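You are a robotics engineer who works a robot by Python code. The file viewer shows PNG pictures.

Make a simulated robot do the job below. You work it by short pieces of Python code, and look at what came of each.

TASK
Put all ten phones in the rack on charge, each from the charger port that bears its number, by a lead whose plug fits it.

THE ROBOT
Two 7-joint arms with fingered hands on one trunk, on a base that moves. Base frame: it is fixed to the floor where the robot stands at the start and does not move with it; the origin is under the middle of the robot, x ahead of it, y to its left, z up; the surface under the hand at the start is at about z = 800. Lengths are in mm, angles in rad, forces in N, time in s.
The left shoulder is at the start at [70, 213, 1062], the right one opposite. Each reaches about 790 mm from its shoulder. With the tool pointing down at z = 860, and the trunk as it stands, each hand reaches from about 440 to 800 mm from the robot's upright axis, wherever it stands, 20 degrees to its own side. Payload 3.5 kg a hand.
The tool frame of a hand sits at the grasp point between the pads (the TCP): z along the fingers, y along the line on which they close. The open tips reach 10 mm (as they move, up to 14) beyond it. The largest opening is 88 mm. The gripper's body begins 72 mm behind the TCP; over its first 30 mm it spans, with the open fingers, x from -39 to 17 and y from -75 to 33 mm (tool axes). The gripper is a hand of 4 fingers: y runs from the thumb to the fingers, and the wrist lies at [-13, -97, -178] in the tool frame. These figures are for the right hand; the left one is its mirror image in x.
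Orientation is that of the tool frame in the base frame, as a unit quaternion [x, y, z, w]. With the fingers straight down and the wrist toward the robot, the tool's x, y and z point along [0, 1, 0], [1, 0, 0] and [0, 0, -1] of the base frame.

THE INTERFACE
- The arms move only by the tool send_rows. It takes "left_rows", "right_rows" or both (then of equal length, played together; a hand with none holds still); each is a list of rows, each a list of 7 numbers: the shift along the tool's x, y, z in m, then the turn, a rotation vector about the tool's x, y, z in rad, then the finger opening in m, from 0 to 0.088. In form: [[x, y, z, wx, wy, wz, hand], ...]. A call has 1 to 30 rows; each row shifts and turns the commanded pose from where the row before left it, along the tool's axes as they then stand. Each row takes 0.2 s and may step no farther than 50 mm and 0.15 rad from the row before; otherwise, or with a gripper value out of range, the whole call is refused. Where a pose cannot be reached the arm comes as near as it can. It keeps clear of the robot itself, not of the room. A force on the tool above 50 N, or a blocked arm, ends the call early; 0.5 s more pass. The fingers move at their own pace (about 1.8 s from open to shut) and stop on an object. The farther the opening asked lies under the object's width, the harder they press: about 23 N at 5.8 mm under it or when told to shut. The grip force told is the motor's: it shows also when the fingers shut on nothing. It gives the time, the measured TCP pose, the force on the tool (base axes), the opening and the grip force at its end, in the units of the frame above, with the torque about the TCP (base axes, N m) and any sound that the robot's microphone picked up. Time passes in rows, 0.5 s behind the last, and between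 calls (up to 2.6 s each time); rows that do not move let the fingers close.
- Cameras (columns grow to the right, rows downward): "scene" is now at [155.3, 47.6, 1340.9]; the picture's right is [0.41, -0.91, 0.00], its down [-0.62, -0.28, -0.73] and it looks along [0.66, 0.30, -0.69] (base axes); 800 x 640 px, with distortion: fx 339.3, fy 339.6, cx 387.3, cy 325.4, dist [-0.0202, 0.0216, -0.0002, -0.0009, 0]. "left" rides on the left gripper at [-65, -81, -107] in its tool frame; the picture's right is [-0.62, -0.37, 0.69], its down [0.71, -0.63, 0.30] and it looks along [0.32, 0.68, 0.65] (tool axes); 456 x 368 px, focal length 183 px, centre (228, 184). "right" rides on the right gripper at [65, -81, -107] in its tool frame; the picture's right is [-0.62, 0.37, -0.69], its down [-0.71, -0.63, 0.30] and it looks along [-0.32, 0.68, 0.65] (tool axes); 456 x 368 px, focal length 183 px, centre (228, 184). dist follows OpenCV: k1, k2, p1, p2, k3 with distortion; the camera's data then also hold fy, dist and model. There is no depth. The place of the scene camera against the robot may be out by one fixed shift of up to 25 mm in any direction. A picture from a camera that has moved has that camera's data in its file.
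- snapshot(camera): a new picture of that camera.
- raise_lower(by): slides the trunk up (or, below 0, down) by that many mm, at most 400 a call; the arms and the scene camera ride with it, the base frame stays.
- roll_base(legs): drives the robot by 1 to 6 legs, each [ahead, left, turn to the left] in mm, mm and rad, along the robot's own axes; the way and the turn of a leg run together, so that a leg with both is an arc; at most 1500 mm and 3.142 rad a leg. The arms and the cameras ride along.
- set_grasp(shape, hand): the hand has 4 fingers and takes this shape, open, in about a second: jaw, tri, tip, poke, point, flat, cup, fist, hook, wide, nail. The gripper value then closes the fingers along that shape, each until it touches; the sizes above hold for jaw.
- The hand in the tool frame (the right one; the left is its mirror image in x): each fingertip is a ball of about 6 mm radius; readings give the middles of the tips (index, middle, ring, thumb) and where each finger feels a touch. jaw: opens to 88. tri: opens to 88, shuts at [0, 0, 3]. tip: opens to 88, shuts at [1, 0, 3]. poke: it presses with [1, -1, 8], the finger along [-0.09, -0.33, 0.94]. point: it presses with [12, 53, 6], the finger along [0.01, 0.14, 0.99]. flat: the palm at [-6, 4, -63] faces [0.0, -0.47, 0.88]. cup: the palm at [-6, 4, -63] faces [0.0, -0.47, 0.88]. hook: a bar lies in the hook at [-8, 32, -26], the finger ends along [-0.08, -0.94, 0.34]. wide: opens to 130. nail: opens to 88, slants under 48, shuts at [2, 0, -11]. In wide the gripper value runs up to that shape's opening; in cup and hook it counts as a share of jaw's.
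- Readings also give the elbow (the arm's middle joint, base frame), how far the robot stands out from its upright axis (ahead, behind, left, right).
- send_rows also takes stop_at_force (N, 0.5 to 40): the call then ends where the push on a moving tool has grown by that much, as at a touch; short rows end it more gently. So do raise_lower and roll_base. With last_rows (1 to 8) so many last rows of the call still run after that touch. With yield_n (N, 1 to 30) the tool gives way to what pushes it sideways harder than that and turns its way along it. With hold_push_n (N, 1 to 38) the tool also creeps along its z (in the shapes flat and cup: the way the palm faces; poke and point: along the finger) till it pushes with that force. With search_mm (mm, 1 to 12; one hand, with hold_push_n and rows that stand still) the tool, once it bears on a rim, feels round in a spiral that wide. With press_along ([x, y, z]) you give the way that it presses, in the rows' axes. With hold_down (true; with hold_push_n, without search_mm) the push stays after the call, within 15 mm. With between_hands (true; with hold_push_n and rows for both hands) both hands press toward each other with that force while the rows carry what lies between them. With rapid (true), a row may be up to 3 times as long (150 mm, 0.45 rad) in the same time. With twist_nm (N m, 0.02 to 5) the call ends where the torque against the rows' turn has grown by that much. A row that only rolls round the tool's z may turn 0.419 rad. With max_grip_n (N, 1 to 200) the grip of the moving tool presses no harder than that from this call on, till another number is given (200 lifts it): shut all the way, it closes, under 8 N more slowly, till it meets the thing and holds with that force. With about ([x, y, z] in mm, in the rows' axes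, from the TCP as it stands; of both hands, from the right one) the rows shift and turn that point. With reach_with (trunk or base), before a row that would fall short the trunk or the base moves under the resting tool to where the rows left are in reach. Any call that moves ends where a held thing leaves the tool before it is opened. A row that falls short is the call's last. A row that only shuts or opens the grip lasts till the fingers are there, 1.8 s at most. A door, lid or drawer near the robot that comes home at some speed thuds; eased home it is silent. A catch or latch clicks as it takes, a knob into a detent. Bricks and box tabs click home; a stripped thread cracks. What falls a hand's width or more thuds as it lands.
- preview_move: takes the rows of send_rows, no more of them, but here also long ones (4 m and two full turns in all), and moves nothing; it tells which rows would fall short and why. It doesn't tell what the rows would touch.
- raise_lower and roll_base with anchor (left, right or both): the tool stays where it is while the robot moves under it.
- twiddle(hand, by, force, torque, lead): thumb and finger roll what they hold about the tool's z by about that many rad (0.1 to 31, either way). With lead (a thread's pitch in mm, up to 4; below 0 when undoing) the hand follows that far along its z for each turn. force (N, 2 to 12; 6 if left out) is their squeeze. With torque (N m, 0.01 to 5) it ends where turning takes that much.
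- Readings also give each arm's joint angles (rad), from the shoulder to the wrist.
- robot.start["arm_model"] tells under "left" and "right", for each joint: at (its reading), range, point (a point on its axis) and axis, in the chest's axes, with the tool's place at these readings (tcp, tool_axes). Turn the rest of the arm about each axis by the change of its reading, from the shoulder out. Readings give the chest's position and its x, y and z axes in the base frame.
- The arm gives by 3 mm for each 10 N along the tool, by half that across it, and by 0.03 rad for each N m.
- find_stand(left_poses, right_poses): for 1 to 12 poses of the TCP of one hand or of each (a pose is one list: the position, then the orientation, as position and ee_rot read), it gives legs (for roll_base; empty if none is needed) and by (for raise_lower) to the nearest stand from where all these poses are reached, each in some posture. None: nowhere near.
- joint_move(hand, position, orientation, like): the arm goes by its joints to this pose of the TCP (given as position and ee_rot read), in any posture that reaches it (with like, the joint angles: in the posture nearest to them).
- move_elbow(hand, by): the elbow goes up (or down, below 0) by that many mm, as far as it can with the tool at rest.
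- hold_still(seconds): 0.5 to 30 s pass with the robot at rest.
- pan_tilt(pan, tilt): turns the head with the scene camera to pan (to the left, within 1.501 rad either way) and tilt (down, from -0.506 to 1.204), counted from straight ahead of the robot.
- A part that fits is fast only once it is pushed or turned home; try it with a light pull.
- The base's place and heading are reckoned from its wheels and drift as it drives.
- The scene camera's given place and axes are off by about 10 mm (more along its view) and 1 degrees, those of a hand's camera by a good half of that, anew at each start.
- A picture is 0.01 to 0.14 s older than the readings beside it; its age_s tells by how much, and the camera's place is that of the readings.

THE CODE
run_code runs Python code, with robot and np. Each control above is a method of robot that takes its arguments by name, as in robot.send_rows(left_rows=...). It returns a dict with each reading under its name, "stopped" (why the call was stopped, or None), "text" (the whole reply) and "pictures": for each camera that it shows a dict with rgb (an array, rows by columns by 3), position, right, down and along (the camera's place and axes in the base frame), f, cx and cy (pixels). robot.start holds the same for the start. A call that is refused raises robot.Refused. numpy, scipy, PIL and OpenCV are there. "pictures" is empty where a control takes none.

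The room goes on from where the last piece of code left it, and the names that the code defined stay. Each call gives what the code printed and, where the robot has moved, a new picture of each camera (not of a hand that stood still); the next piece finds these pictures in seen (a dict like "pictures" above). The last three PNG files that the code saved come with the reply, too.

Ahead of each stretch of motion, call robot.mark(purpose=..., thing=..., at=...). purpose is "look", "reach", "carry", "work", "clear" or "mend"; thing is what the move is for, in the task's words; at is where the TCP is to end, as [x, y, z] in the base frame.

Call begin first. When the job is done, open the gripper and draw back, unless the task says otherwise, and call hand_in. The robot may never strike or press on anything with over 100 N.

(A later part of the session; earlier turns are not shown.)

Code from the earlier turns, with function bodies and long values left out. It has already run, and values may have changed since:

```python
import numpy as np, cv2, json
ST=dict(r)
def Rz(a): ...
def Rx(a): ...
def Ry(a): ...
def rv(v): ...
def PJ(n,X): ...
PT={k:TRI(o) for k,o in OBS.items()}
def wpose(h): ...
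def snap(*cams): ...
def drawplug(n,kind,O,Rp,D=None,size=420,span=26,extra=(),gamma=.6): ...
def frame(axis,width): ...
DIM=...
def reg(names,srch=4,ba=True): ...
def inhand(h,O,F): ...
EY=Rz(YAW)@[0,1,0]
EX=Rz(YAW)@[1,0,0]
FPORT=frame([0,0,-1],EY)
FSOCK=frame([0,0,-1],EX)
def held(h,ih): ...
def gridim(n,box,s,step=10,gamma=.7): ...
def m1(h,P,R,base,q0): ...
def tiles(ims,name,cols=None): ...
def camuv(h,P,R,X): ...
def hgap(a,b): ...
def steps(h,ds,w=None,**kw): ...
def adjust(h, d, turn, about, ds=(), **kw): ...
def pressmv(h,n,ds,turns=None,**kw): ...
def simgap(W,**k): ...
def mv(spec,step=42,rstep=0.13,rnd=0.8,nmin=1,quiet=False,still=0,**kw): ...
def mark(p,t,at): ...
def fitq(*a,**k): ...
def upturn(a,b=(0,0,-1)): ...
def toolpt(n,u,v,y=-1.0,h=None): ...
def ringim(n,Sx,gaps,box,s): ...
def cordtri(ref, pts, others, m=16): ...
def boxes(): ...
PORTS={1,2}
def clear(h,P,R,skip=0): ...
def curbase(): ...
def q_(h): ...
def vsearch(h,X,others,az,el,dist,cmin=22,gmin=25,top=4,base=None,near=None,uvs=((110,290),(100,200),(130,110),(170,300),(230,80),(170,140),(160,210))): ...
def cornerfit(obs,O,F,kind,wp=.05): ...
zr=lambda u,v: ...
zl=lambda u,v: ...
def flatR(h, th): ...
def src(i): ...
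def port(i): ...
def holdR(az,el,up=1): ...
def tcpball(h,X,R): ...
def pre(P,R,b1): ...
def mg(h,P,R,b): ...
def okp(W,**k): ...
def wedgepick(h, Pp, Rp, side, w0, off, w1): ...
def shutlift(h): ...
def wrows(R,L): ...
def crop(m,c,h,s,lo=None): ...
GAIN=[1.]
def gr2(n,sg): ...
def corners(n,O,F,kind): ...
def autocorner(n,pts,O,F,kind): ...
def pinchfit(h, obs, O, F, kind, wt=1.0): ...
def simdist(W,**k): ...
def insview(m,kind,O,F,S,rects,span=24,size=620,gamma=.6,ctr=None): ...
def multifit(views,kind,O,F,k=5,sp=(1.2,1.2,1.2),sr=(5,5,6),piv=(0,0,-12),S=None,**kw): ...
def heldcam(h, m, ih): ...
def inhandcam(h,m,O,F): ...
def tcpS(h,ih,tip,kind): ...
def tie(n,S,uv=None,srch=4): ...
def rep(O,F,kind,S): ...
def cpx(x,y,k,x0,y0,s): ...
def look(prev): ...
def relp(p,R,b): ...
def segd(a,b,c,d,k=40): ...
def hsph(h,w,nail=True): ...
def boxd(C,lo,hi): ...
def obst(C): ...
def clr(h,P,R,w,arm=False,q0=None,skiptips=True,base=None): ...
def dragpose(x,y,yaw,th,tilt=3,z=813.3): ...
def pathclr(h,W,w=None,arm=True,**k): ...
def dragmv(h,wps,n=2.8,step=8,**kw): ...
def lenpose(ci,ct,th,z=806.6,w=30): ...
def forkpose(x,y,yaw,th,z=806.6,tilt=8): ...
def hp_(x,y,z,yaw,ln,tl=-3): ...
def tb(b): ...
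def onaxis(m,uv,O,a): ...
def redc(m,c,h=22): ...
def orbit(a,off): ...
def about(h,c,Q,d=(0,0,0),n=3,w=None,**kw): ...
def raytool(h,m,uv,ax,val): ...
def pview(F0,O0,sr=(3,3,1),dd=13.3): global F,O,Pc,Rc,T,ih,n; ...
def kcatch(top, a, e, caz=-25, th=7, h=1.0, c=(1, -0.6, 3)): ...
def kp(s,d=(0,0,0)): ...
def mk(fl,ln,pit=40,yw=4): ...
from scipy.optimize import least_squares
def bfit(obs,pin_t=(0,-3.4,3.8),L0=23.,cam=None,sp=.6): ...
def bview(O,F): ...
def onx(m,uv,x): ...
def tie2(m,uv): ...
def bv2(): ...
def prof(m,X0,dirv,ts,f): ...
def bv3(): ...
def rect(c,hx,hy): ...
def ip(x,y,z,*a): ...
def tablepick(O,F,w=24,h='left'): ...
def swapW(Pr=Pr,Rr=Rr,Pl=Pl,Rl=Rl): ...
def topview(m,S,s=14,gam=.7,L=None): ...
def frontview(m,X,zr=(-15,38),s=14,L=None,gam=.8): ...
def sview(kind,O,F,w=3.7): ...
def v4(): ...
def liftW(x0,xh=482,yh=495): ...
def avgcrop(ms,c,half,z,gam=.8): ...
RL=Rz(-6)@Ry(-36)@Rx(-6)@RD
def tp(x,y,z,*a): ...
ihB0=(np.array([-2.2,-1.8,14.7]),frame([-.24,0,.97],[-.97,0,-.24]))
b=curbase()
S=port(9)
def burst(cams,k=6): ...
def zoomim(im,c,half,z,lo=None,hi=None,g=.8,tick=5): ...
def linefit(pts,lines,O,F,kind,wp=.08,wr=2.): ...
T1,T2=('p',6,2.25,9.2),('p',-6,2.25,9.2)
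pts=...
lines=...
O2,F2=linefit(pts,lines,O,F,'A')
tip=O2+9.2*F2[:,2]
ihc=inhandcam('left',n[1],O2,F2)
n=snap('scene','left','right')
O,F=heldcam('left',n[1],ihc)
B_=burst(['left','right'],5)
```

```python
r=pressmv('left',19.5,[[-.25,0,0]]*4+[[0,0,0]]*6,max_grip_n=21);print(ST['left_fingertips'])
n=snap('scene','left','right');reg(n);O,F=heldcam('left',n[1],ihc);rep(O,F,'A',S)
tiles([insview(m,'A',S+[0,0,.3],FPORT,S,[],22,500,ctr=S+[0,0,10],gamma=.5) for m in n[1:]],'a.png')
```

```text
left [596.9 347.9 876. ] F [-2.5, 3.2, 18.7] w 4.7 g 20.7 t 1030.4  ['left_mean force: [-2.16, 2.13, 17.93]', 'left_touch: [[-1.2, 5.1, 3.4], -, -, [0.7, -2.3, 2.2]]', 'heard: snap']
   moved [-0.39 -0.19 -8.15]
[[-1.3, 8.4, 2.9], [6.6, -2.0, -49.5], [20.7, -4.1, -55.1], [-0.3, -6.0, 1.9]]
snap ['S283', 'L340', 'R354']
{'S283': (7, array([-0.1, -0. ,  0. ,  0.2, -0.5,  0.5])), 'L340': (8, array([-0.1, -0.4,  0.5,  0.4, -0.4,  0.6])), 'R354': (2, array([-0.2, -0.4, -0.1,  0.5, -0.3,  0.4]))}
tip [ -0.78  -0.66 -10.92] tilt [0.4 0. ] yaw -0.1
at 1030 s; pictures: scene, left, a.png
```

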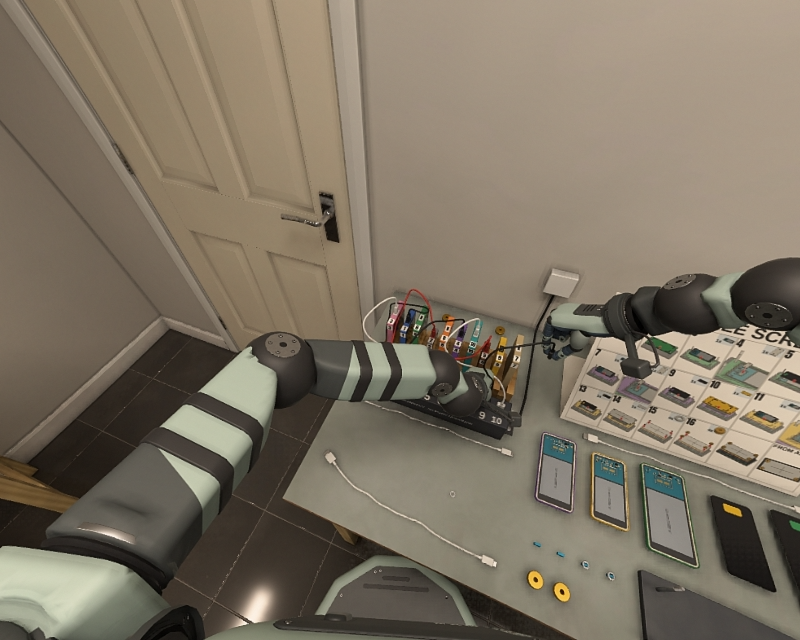

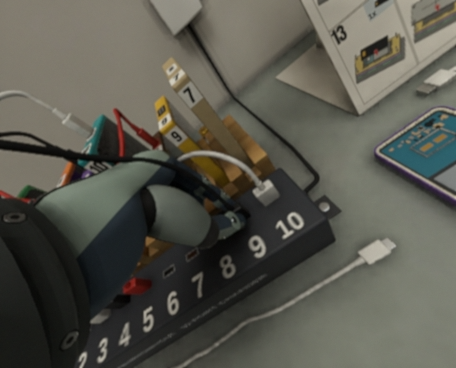

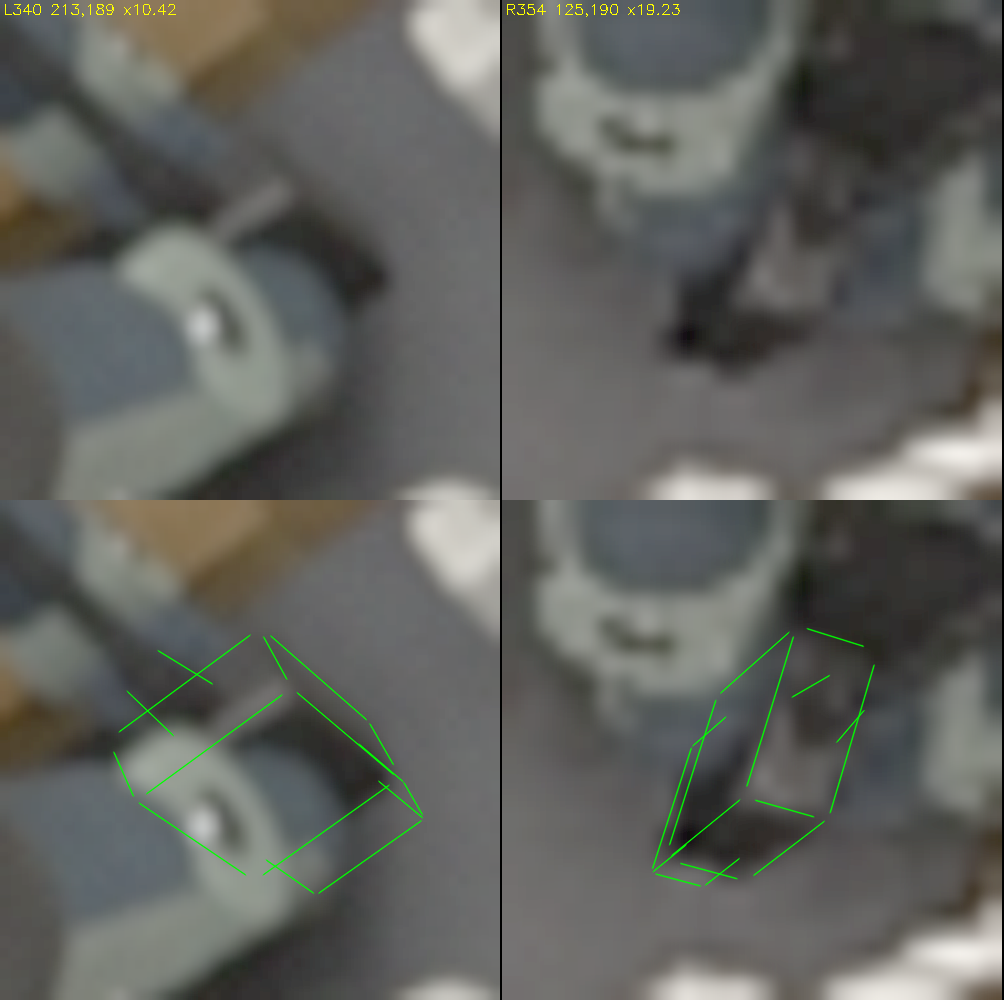

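```python
r=steps('left',[[.9,-.6,5.5],[.6,-.4,4.5],[.2,0,3.2],[0,0,0],[0,0,0],[0,0,0]])
PORTS.add(9)
n=snap('scene','right');reg(n);P,R=wpose('right');t_=np.array(ST['right_fingertips']);print(t_.tolist(),ST['right_touch'])
ihB=(np.array([-1.2,-.6,14.7]),ihB0[1])
for nm,nb in(('purple','teal'),('yellow','beige')):
  for roll in(0,4,8):
    Pt,Rt=tcpS('right',ihB,PT[nm]+[0,0,-5.6],'M');Q=Rx(roll);c_=Pt+Rt@[0,0,3];Pt=c_+Q@(Pt-c_)-[0,0,2];Rt=Q@Rt
    L=hsph('right',3);C=Pt+L[:,:3]@Rt.T;d=boxd(C,PT[nb]+[-36,-6.5,-170],PT[nb]+[35,6.5,0])-L[:,3];k=np.argsort(d)[:3];print(nm,roll,k,d[k].round(1))
O,F=held('right',ihB);O,F=multifit(n,'M',O,F,k=4,sp=(1.,1.,1.),sr=(3,3,4));inhand('right',O,F)
tiles([drawplug(m,'M',O,F,size=400,span=24,gamma=.6) for m in n],'a.png')
```

```text
left [599.5 347.8 879. ] F [-1.8, 1.5, -0.3] w 4.4 g 21.1 t 1031.7  ['left_mean force: [-1.97, 1.87, -0.16]', 'left_touch: [[-0.5, 5.0, 2.5], -, -, [-0.7, -3.4, 1.2]]']
   moved [2.57 0.01 2.76]
snap ['S284', 'R355']
{'S284': (7, array([-0.1, -0. ,  0. ,  0.2, -0.5,  0.5])), 'R355': (2, array([ 0.2,  0.1,  0.1, -0.1,  0.3, -0.1]))}
[[1.4, 5.9, 3.9], [-7.1, -1.2, -48.9], [-20.7, -3.9, -55.4], [0.2, -7.8, 3.1]] [[0.7, 3.9, 3.0], None, None, [-0.8, -3.8, 3.1]]
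purple 0 [5 4 0] [ 6.8 12.  25.6]
purple 4 [5 4 0] [ 5.  10.8 24.8]
purple 8 [5 4 0] [ 3.3  9.7 24. ]
yellow 0 [5 4 0] [ 4.8 11.4 25.4]
yellow 4 [5 4 0] [ 3.  10.2 24.6]
yellow 8 [5 4 6] [ 1.3  9.1 23.5]
37.8 tip [ 621.4  278.7 1042.2] tilt [ 7.8 -2.1] yaw -24.3
36.9 tip [ 621.7  278.5 1042.5] tilt [11.1 -3.4] yaw -21.1
34.7 tip [ 621.7  279.1 1042.4] tilt [ 9.7 -1.1] yaw -22.5
27.3 tip [ 624.1  277.7 1042.4] tilt [10.5 -3.6] yaw -23.7
in hand right [-0.69 -0.79 14.67] axis [-0.19  0.02  0.98] width [-0.98  0.02 -0.19]
at 1032 s; pictures: scene, a.png
```

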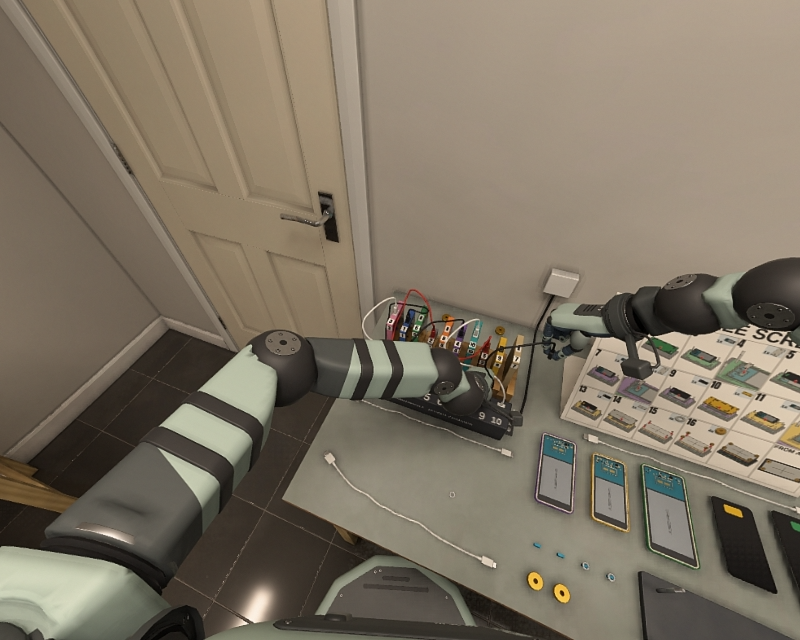

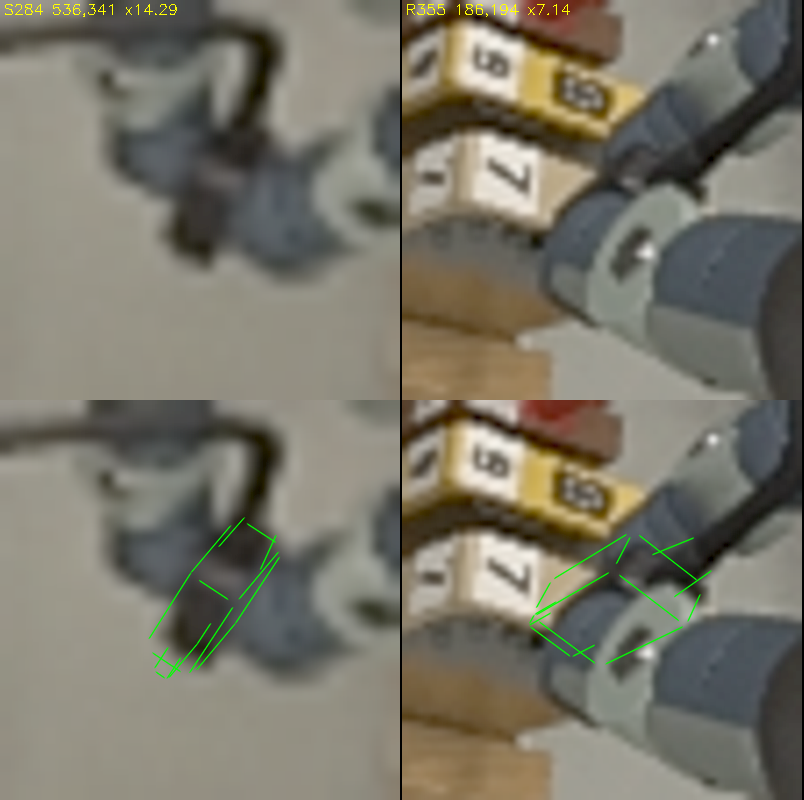

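```python
S=PT['yellow'].copy();ihB=(np.array([-1.3,-.8,14.7]),frame([-.22,0,.975],[-.975,0,-.22]))
Pt,Rt=tcpS('right',ihB,S+[0,0,10],'M');PL=np.array([548,432,985.]);print(Pt,camuv('left',PL,RL,S+[0,0,10]),m1('left',PL,RL,b,q_('left')),hgap(('left',PL,RL),('right',Pt,Rt)))
mark('clear','charger plug in port 9',PL)
r=steps('left',[[-.5,.3,0],[0,0,0],[0,0,0]],w=20)
P,R=wpose('left');P2,R2=wpose('right')
W1={'left':[(P-28*R[:,2]+[-2,3,0],R,21,14),(P-55*R[:,2]+[-22,18,0],R,22,20)]}
mv(W1,step=22)
W={'left':[(np.array([540,400,955.]),Ry(-15)@R,22),(PL,RL,22)],'right':[(Pt+[-25,-25,72],Rz(-10)@Rt,0),(Pt+[-4,-2,42],Rt,0),(Pt+[-1,0,16],Rt,0,18),(Pt,Rt,0,9)]}
simgap(W,step=24);pathclr('right',W,step=24)
if okp(W,step=24):
    mark('carry','phone plug to phone 9',Pt);r=mv(W,step=24,still=2)
    n=snap('scene','left','right');reg(n)
    O,F=held('right',ihB)
    tiles([insview(m,'M',O,F,S,[(S,3.7,1.2)],26,600,ctr=S+[0,0,14]) for m in n],'a.png')
```

```text
[692.13 348.14 974.34] (array([284., 156., 277.]), array([ 411.,  393., 1028.])) 0.49 119.05718502393492
left [598.4 346.9 878.9] F [-0.2, 0.5, 0.5] w 20.6 g 0.0 t 1033.1  ['left_mean force: [-0.12, -0.03, 0.09]']
   moved [-1.11 -0.99 -0.1 ]
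left [575.8 379.4 933.2] F [1.0, -0.7, 0.4] w 21.9 g 0.1 t 1034.7  []
   err [0.9 1.6 1.8] [-0.1 -0.1  0. ] q [1.4, 0.1, 1.3, 1.6, 0.8, 0.6, -0.5]
gaps [92, 94, 102, 110, 110, 108, 110, 115, 119]
['99', '94', '87', '76', '63', '48', '35', '26', '22']
left [548.  431.7 984.5] F [-0.2, -0.1, 0.2] w 22.0 g 0.2 t 1037.5  ['left_mean force: [-0.16, 0.01, -0.04]']
   err [ 0.1 -0.6 -1. ] [-0.2  0.1 -0.3] q [1.9, -0.2, 0.4, 2.0, -0.6, 1.3, -0.9]
right [692.2 348.1 973.5] F [-0.4, -0.8, 0.0] w 2.4 g 7.1 t 1037.5  ['right_mean force: [-0.06, 0.13, 0.21]', 'right_touch: [[0.1, 2.7, 2.7], -, -, [0.2, -4.1, 3.0]]']
   err [ 0.2 -0.  -1.6] [ 0.1 -0.1 -0.2] q [1.7, 0.6, 0.8, 1.0, 0.4, -0.9, -1.7]
snap ['S285', 'L341', 'R356']
{'S285': (11, array([-0.1,  0. ,  0.1,  0.2, -0.5,  0.3])), 'L341': (8, array([ 0.8,  0.3, -0.1, -0.3,  0.8, -0.2])), 'R356': (2, array([-0.1, -0. , -0. ,  0.1, -0.1, -0. ]))}
at 1038 s; pictures: scene, right, left, a.png
```

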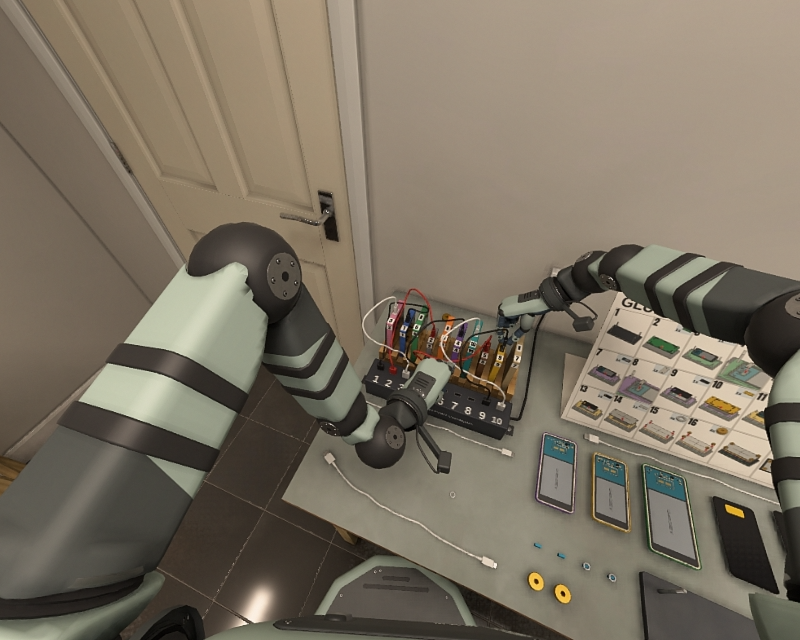

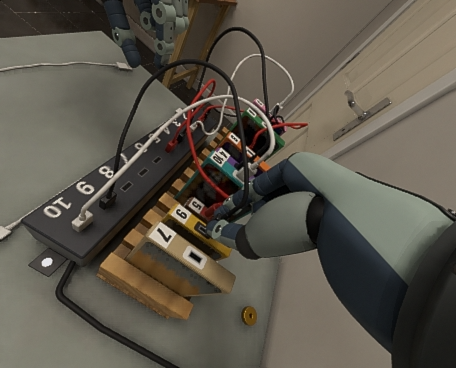

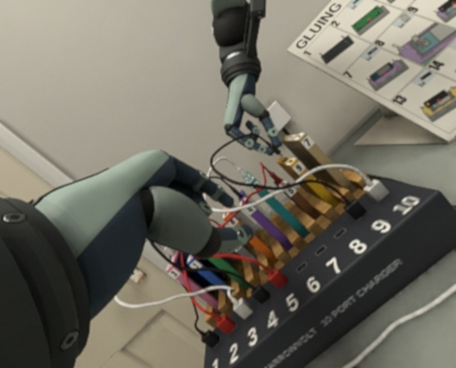

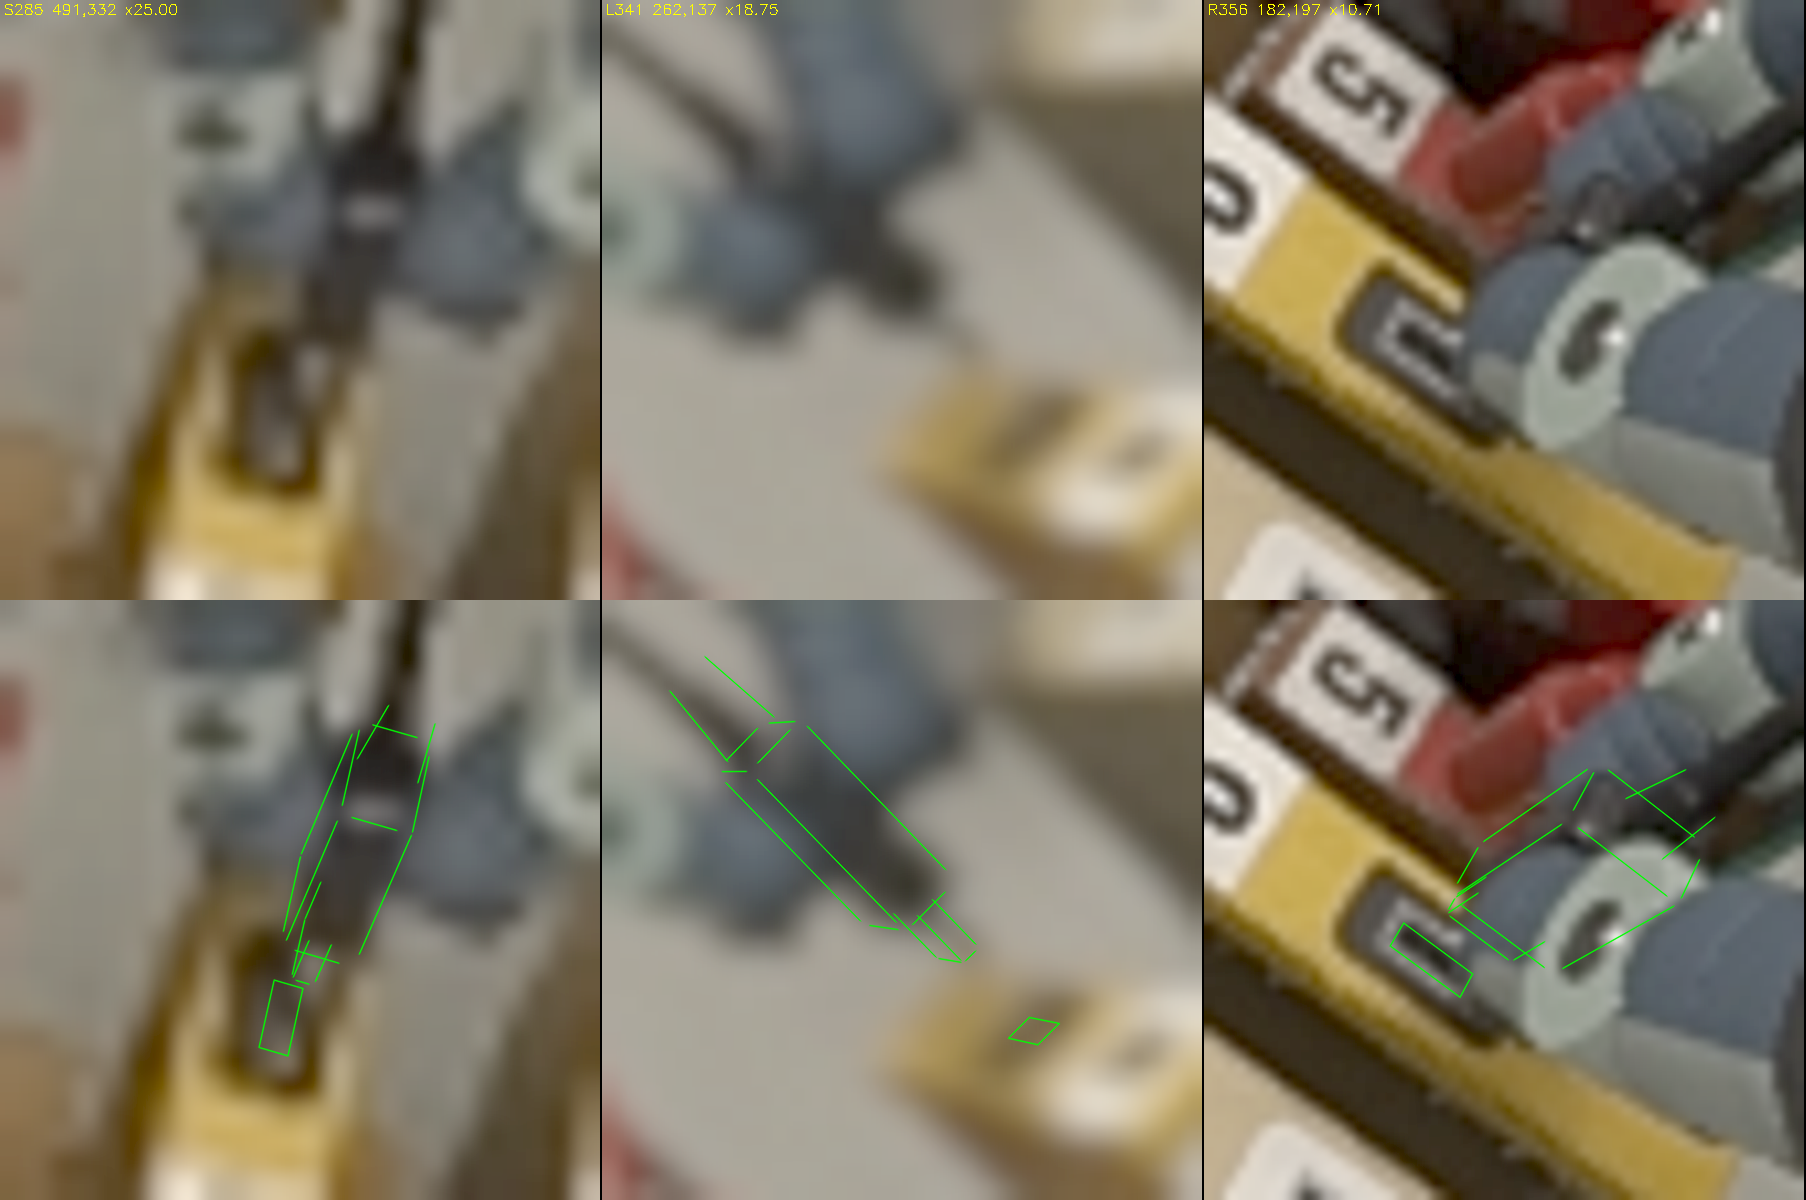

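```python
B_=burst(['scene','left','right'],6);GAIN[0]=1.5
O,F=multifit(n,'M',O,F,k=6,S=S,sp=(1.2,1.2,1.2),sr=(4,3,4))
print(corners(n[2],O,F,'M'));print(corners(n[0],O,F,'M'));print(corners(n[1],O,F,'M'))
tiles([zoomim(B_['right'],(214,222),20,18,hi=110),zoomim(B_['scene'],(504,343),10,30,hi=130),zoomim(B_['left'],(276,151),12,25,hi=170)],'a.png')
tiles([frontview(n[1],S),frontview(n[0],S),topview(n[2],S,10),gridim('R310',(194,202,234,242),18,5,gamma=.55)],'b.png')
```

```text
77.1 tip [ 0.5 -0.7  9.9] tilt [-1.3 -3.1] yaw -1.9
76.4 tip [ 0.7 -0.6  9.7] tilt [-0.4 -2.3] yaw -3.6
76.2 tip [ 0.7 -0.5  9.9] tilt [-0.2 -2.4] yaw -0.9
75.9 tip [ 0.4 -0.6 10.2] tilt [-0.8 -2.8] yaw -0.2
{(1, 1, 1): [228.1, 225.7], (1, 1, 0): [215.0, 233.1], (1, -1, 1): [231.0, 219.7], (1, -1, 0): [218.0, 227.4], (-1, 1, 1): [217.5, 216.8], (-1, 1, 0): [205.2, 225.1], (-1, -1, 1): [220.7, 211.1], (-1, -1, 0): [208.4, 219.6]}
{(1, 1, 1): [508.3, 336.8], (1, 1, 0): [506.4, 342.7], (1, -1, 1): [505.2, 336.0], (1, -1, 0): [503.3, 341.8], (-1, 1, 1): [507.3, 340.7], (-1, 1, 0): [505.4, 346.5], (-1, -1, 1): [504.2, 339.8], (-1, -1, 0): [502.3, 345.7]}
{(1, 1, 1): [270.0, 143.1], (1, 1, 0): [278.8, 151.1], (1, -1, 1): [267.3, 146.2], (1, -1, 0): [276.1, 154.2], (-1, 1, 1): [271.5, 143.0], (-1, 1, 0): [280.7, 151.4], (-1, -1, 1): [268.7, 146.2], (-1, -1, 0): [277.8, 154.5]}
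at 1038 s; pictures: a.png, b.png
```

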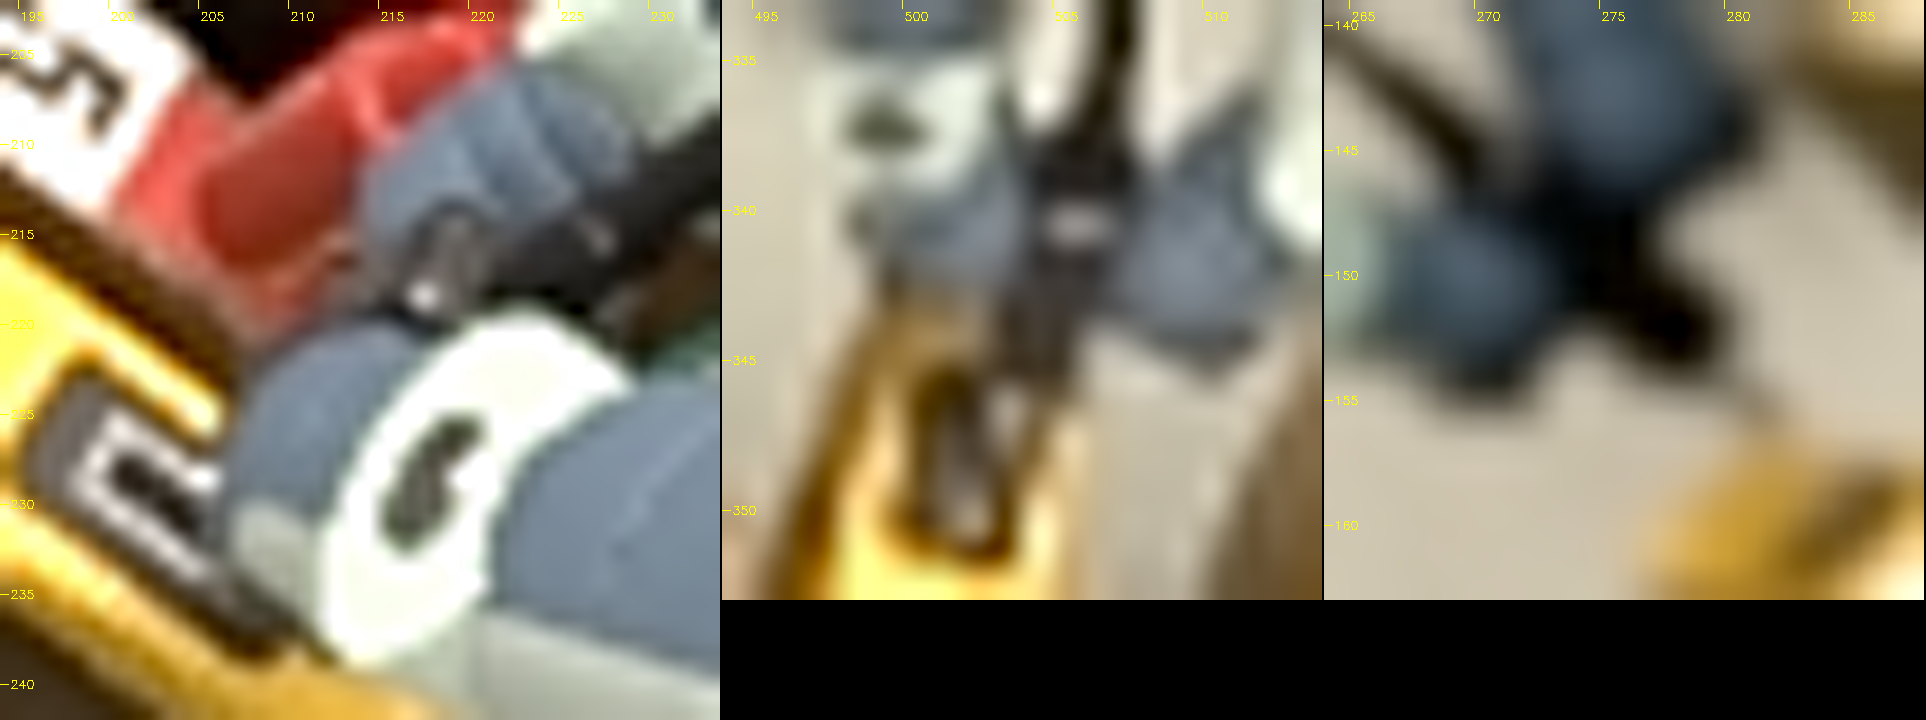

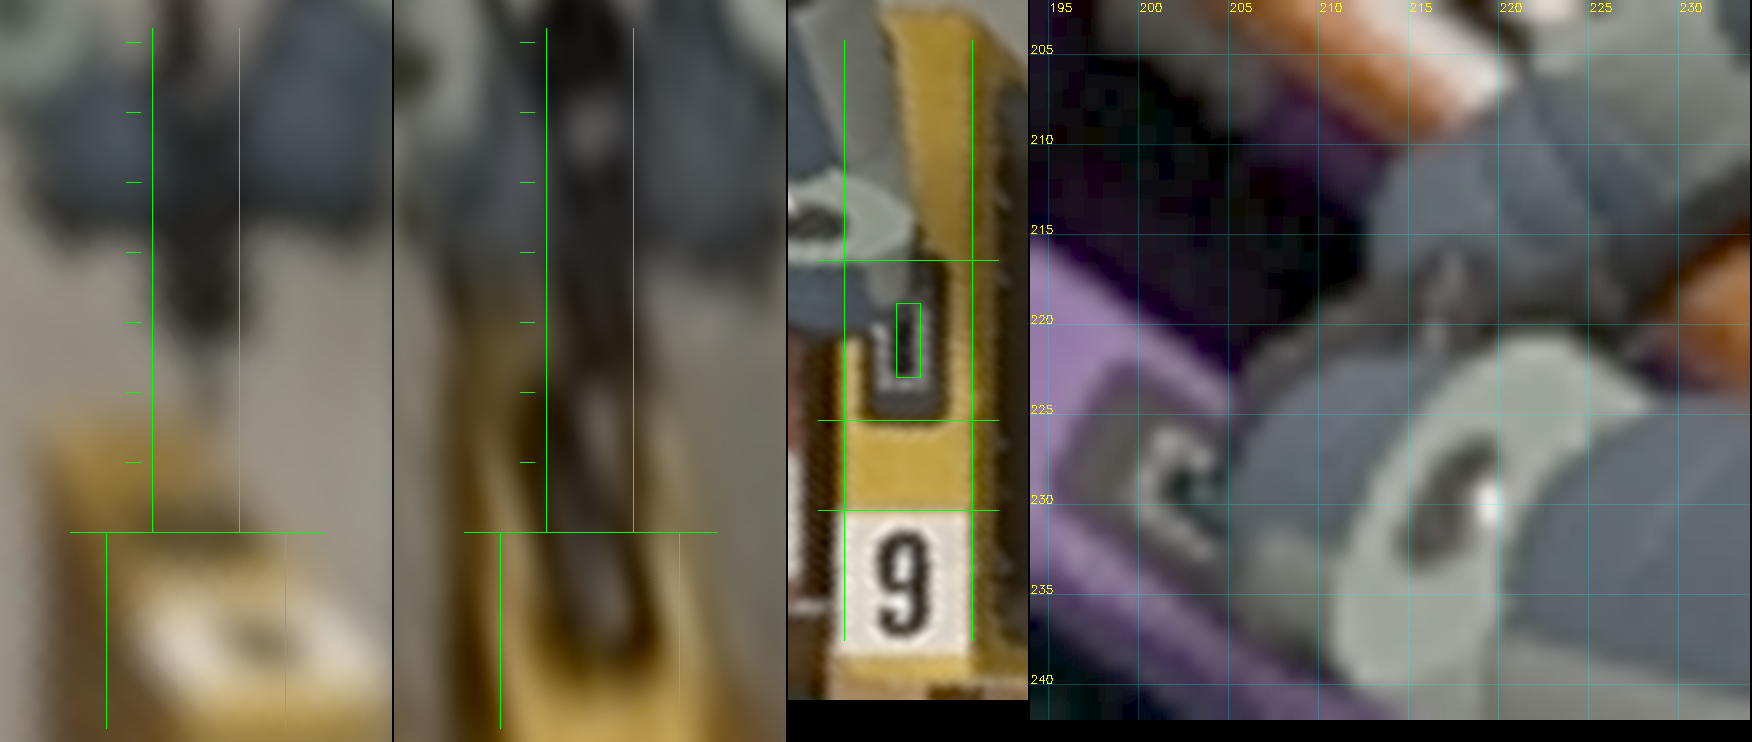

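```python
tip=S+[.9,-.5,9.6];Fm=frame([np.radians(-.3),np.radians(-2),-1],Rz(0)@FSOCK[:,0]*np.sign(F[:,0]@FSOCK[:,0]));Om=tip-5.6*Fm[:,2];ihB=inhand('right',Om,Fm);ihc=inhandcam('right',n[2],Om,Fm);d=S+[-.2,.1,2.7]-tip
mark('work','phone plug into phone 9',wpose('right')[0]+d-[0,0,8])
r=adjust('right',d*[1,1,.5],upturn(Fm[:,2]),tip,[[0,0,d[2]*.5],[0,0,0]])
n=snap('scene','left','right');reg(n)
O,F=heldcam('right',n[2],ihc);rep(O,F,'M',S)
O,F=multifit(n,'M',O,F,k=5,S=S,sp=(.7,.7,.7),sr=(2.5,2.5,4))
sview('M',O,F);tiles([frontview(n[0],S),gridim(n[2],(190,200,236,246),16,5,gamma=.55)],'b.png')
```

```text
in hand right [-1.96 -1.1  14.06] axis [-0.21 -0.04  0.98] width [-0.98  0.   -0.21]
right [692.1 347.9 967.1] F [-1.0, 0.4, 0.4] w 2.5 g 7.4 t 1038.5  ['right_touch: [[1.0, 3.5, 3.0], -, -, [0.7, -3.7, 2.9]]']
   moved [-0.17 -0.2  -6.37]
snap ['S286', 'L342', 'R357']
{'S286': (11, array([-0.1,  0. ,  0.1,  0.2, -0.5,  0.3])), 'L342': (8, array([ 0.3,  0.4, -0.3, -0.1,  0.7,  0.4])), 'R357': (2, array([-0.3, -0.3, -0.3,  0.2, -0.5,  0.2]))}
tip [ 0.44 -0.33  3.31] tilt [-0.1 -0.1] yaw 0.5
77.2 tip [ 0.2 -0.1  2.7] tilt [-1.3 -1. ] yaw 3.0
75.9 tip [ 0.4 -0.1  3. ] tilt [-0.6 -0.1] yaw -3.3
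75.5 tip [ 0.3 -0.3  3.2] tilt [-0.8 -0.7] yaw 0.7
72.8 tip [0.8 0.1 2.2] tilt [0.2 0.3] yaw -0.8
at 1038 s; pictures: scene, right, a.png, b.png
```

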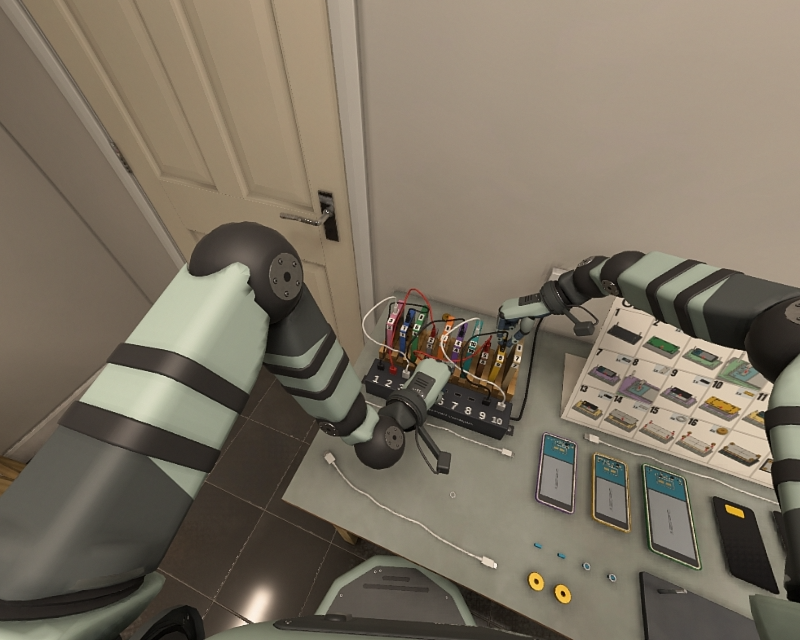

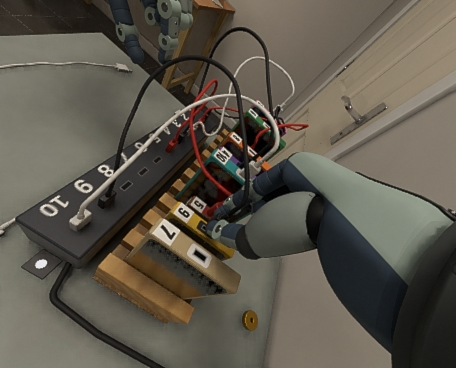

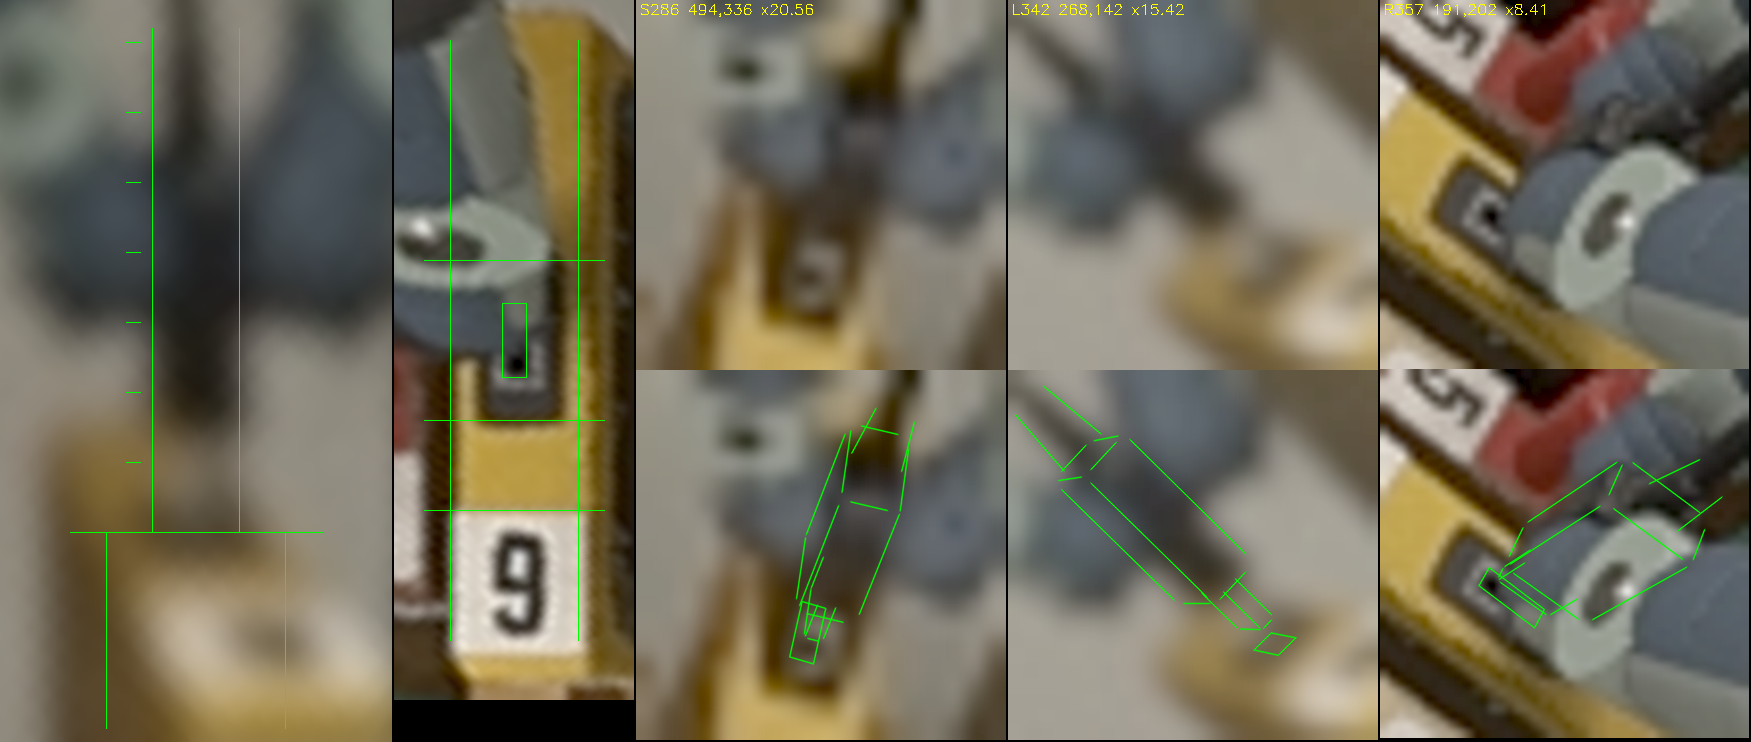

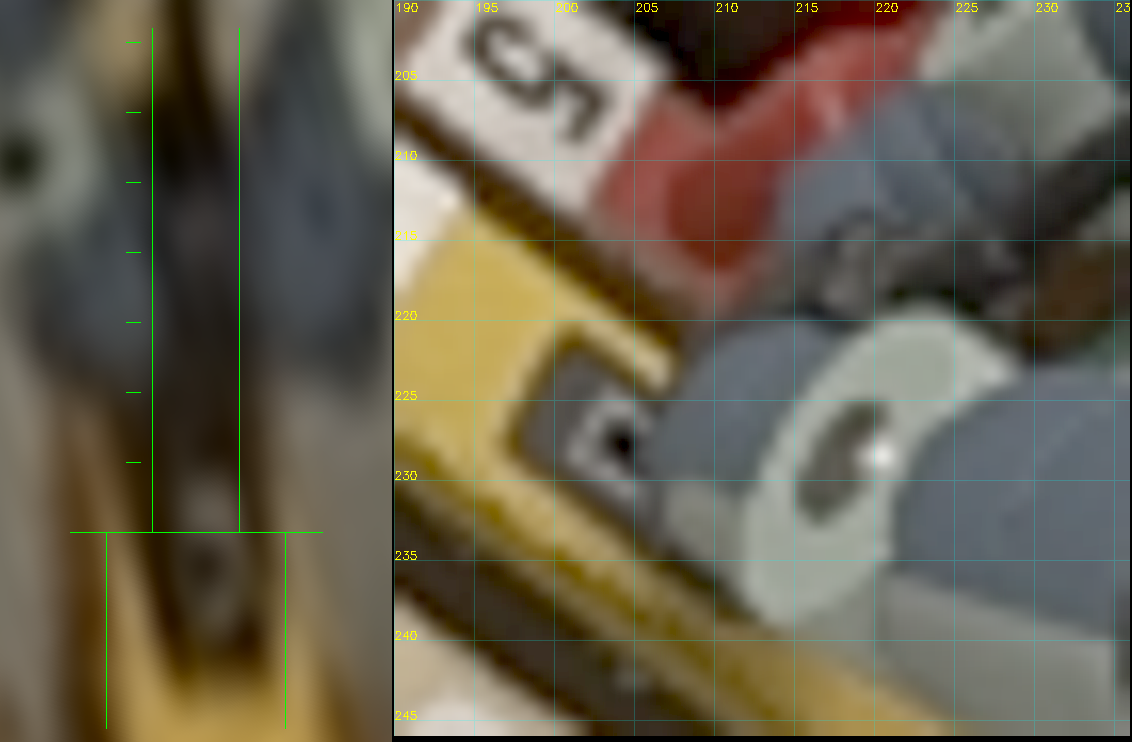

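```python
O,F=heldcam('right',n[2],ihc)
r=steps('right',[[-.8,.1,-1]]+[[0,0,-1.2]]*6,stop_at_force=2.5)
n=snap('scene','left','right');reg(n);O,F=heldcam('right',n[2],ihc);rep(O,F,'M',S);print(ST['right_fingertips'])
v4()
```

```text
right [691.5 348.2 965.3] F [0.9, -0.4, 1.7] w 2.7 g 7.1 t 1040.0 stopped in row 5 (right hand): the force on the tool changed by as muc ['right_touch: [[1.3, 3.2, 2.8], -, -, [1.5, -3.8, 3.2]]']
   moved [-0.7   0.41 -1.8 ]
snap ['S287', 'L343', 'R358']
{'S287': (11, array([-0.1,  0. ,  0.1,  0.1, -0.6,  0.3])), 'L343': (8, array([ 0.4,  0.4, -0.1, -0. ,  0.7,  0.4])), 'R358': (2, array([-0.1,  0.1, -0. , -0.1, -0.1, -0.1]))}
tip [0.41 0.21 1.15] tilt [-0.2 -0.2] yaw 0.4
[[1.2, 6.8, 4.2], [-7.1, -1.2, -48.9], [-20.7, -3.9, -55.4], [0.2, -8.2, 2.0]]
at 1040 s; pictures: scene, a.png
```

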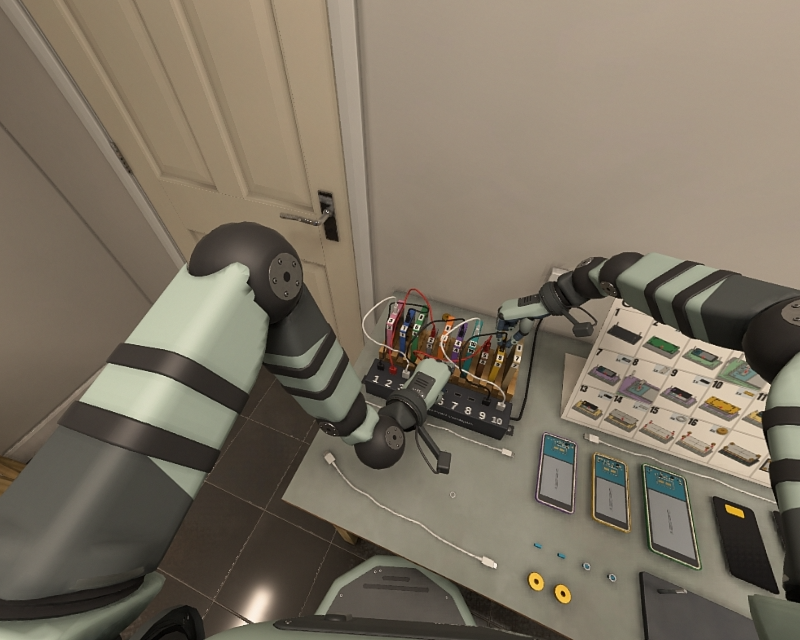

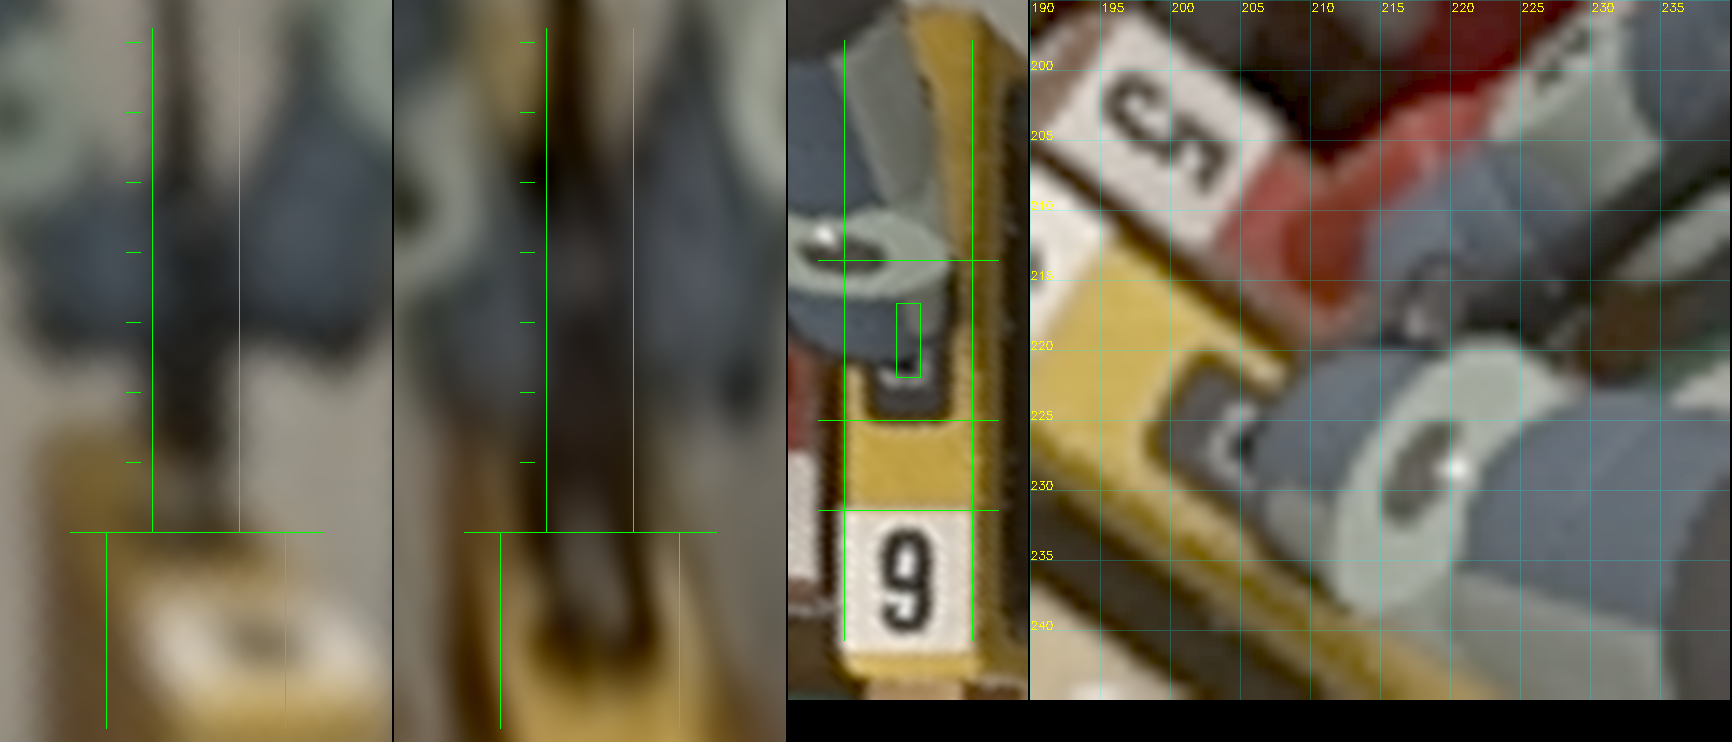

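```python
r=pressmv('right',6,[[-.15,-.55,0]]*3+[[0,0,0]]*3,turns=[(1.2,0,0)]*3+[(0,0,0)]*3,max_grip_n=14);print(ST['right_fingertips'])
n=snap('scene','left','right');reg(n);O,F=heldcam('right',n[2],ihc);rep(O,F,'M',S)
v4()
```

```text
right [690.8 347.  963.6] F [-1.2, 0.2, 5.8] w 2.1 g 13.8 t 1041.4  ['right_mean force: [-0.82, -0.22, 5.44]', 'right_touch: [[1.9, 2.8, 2.7], -, -, [1.2, -4.7, 1.6]]']
   moved [-0.86 -1.31 -1.52]
[[2.0, 5.8, 4.2], [-7.1, -1.2, -48.9], [-20.7, -3.9, -55.4], [0.6, -6.9, 2.3]]
snap ['S288', 'L344', 'R359']
{'S288': (11, array([-0.1,  0. ,  0.1,  0.1, -0.6,  0.3])), 'L344': (8, array([ 0.3,  0.2, -0.2,  0.1,  0.6,  0.3])), 'R359': (2, array([-0.1, -0.1, -0.1,  0.1, -0.2,  0.1]))}
tip [-0.55  0.33 -0.07] tilt [0.2 3.7] yaw 0.6
at 1041 s; pictures: scene, right, a.png
```

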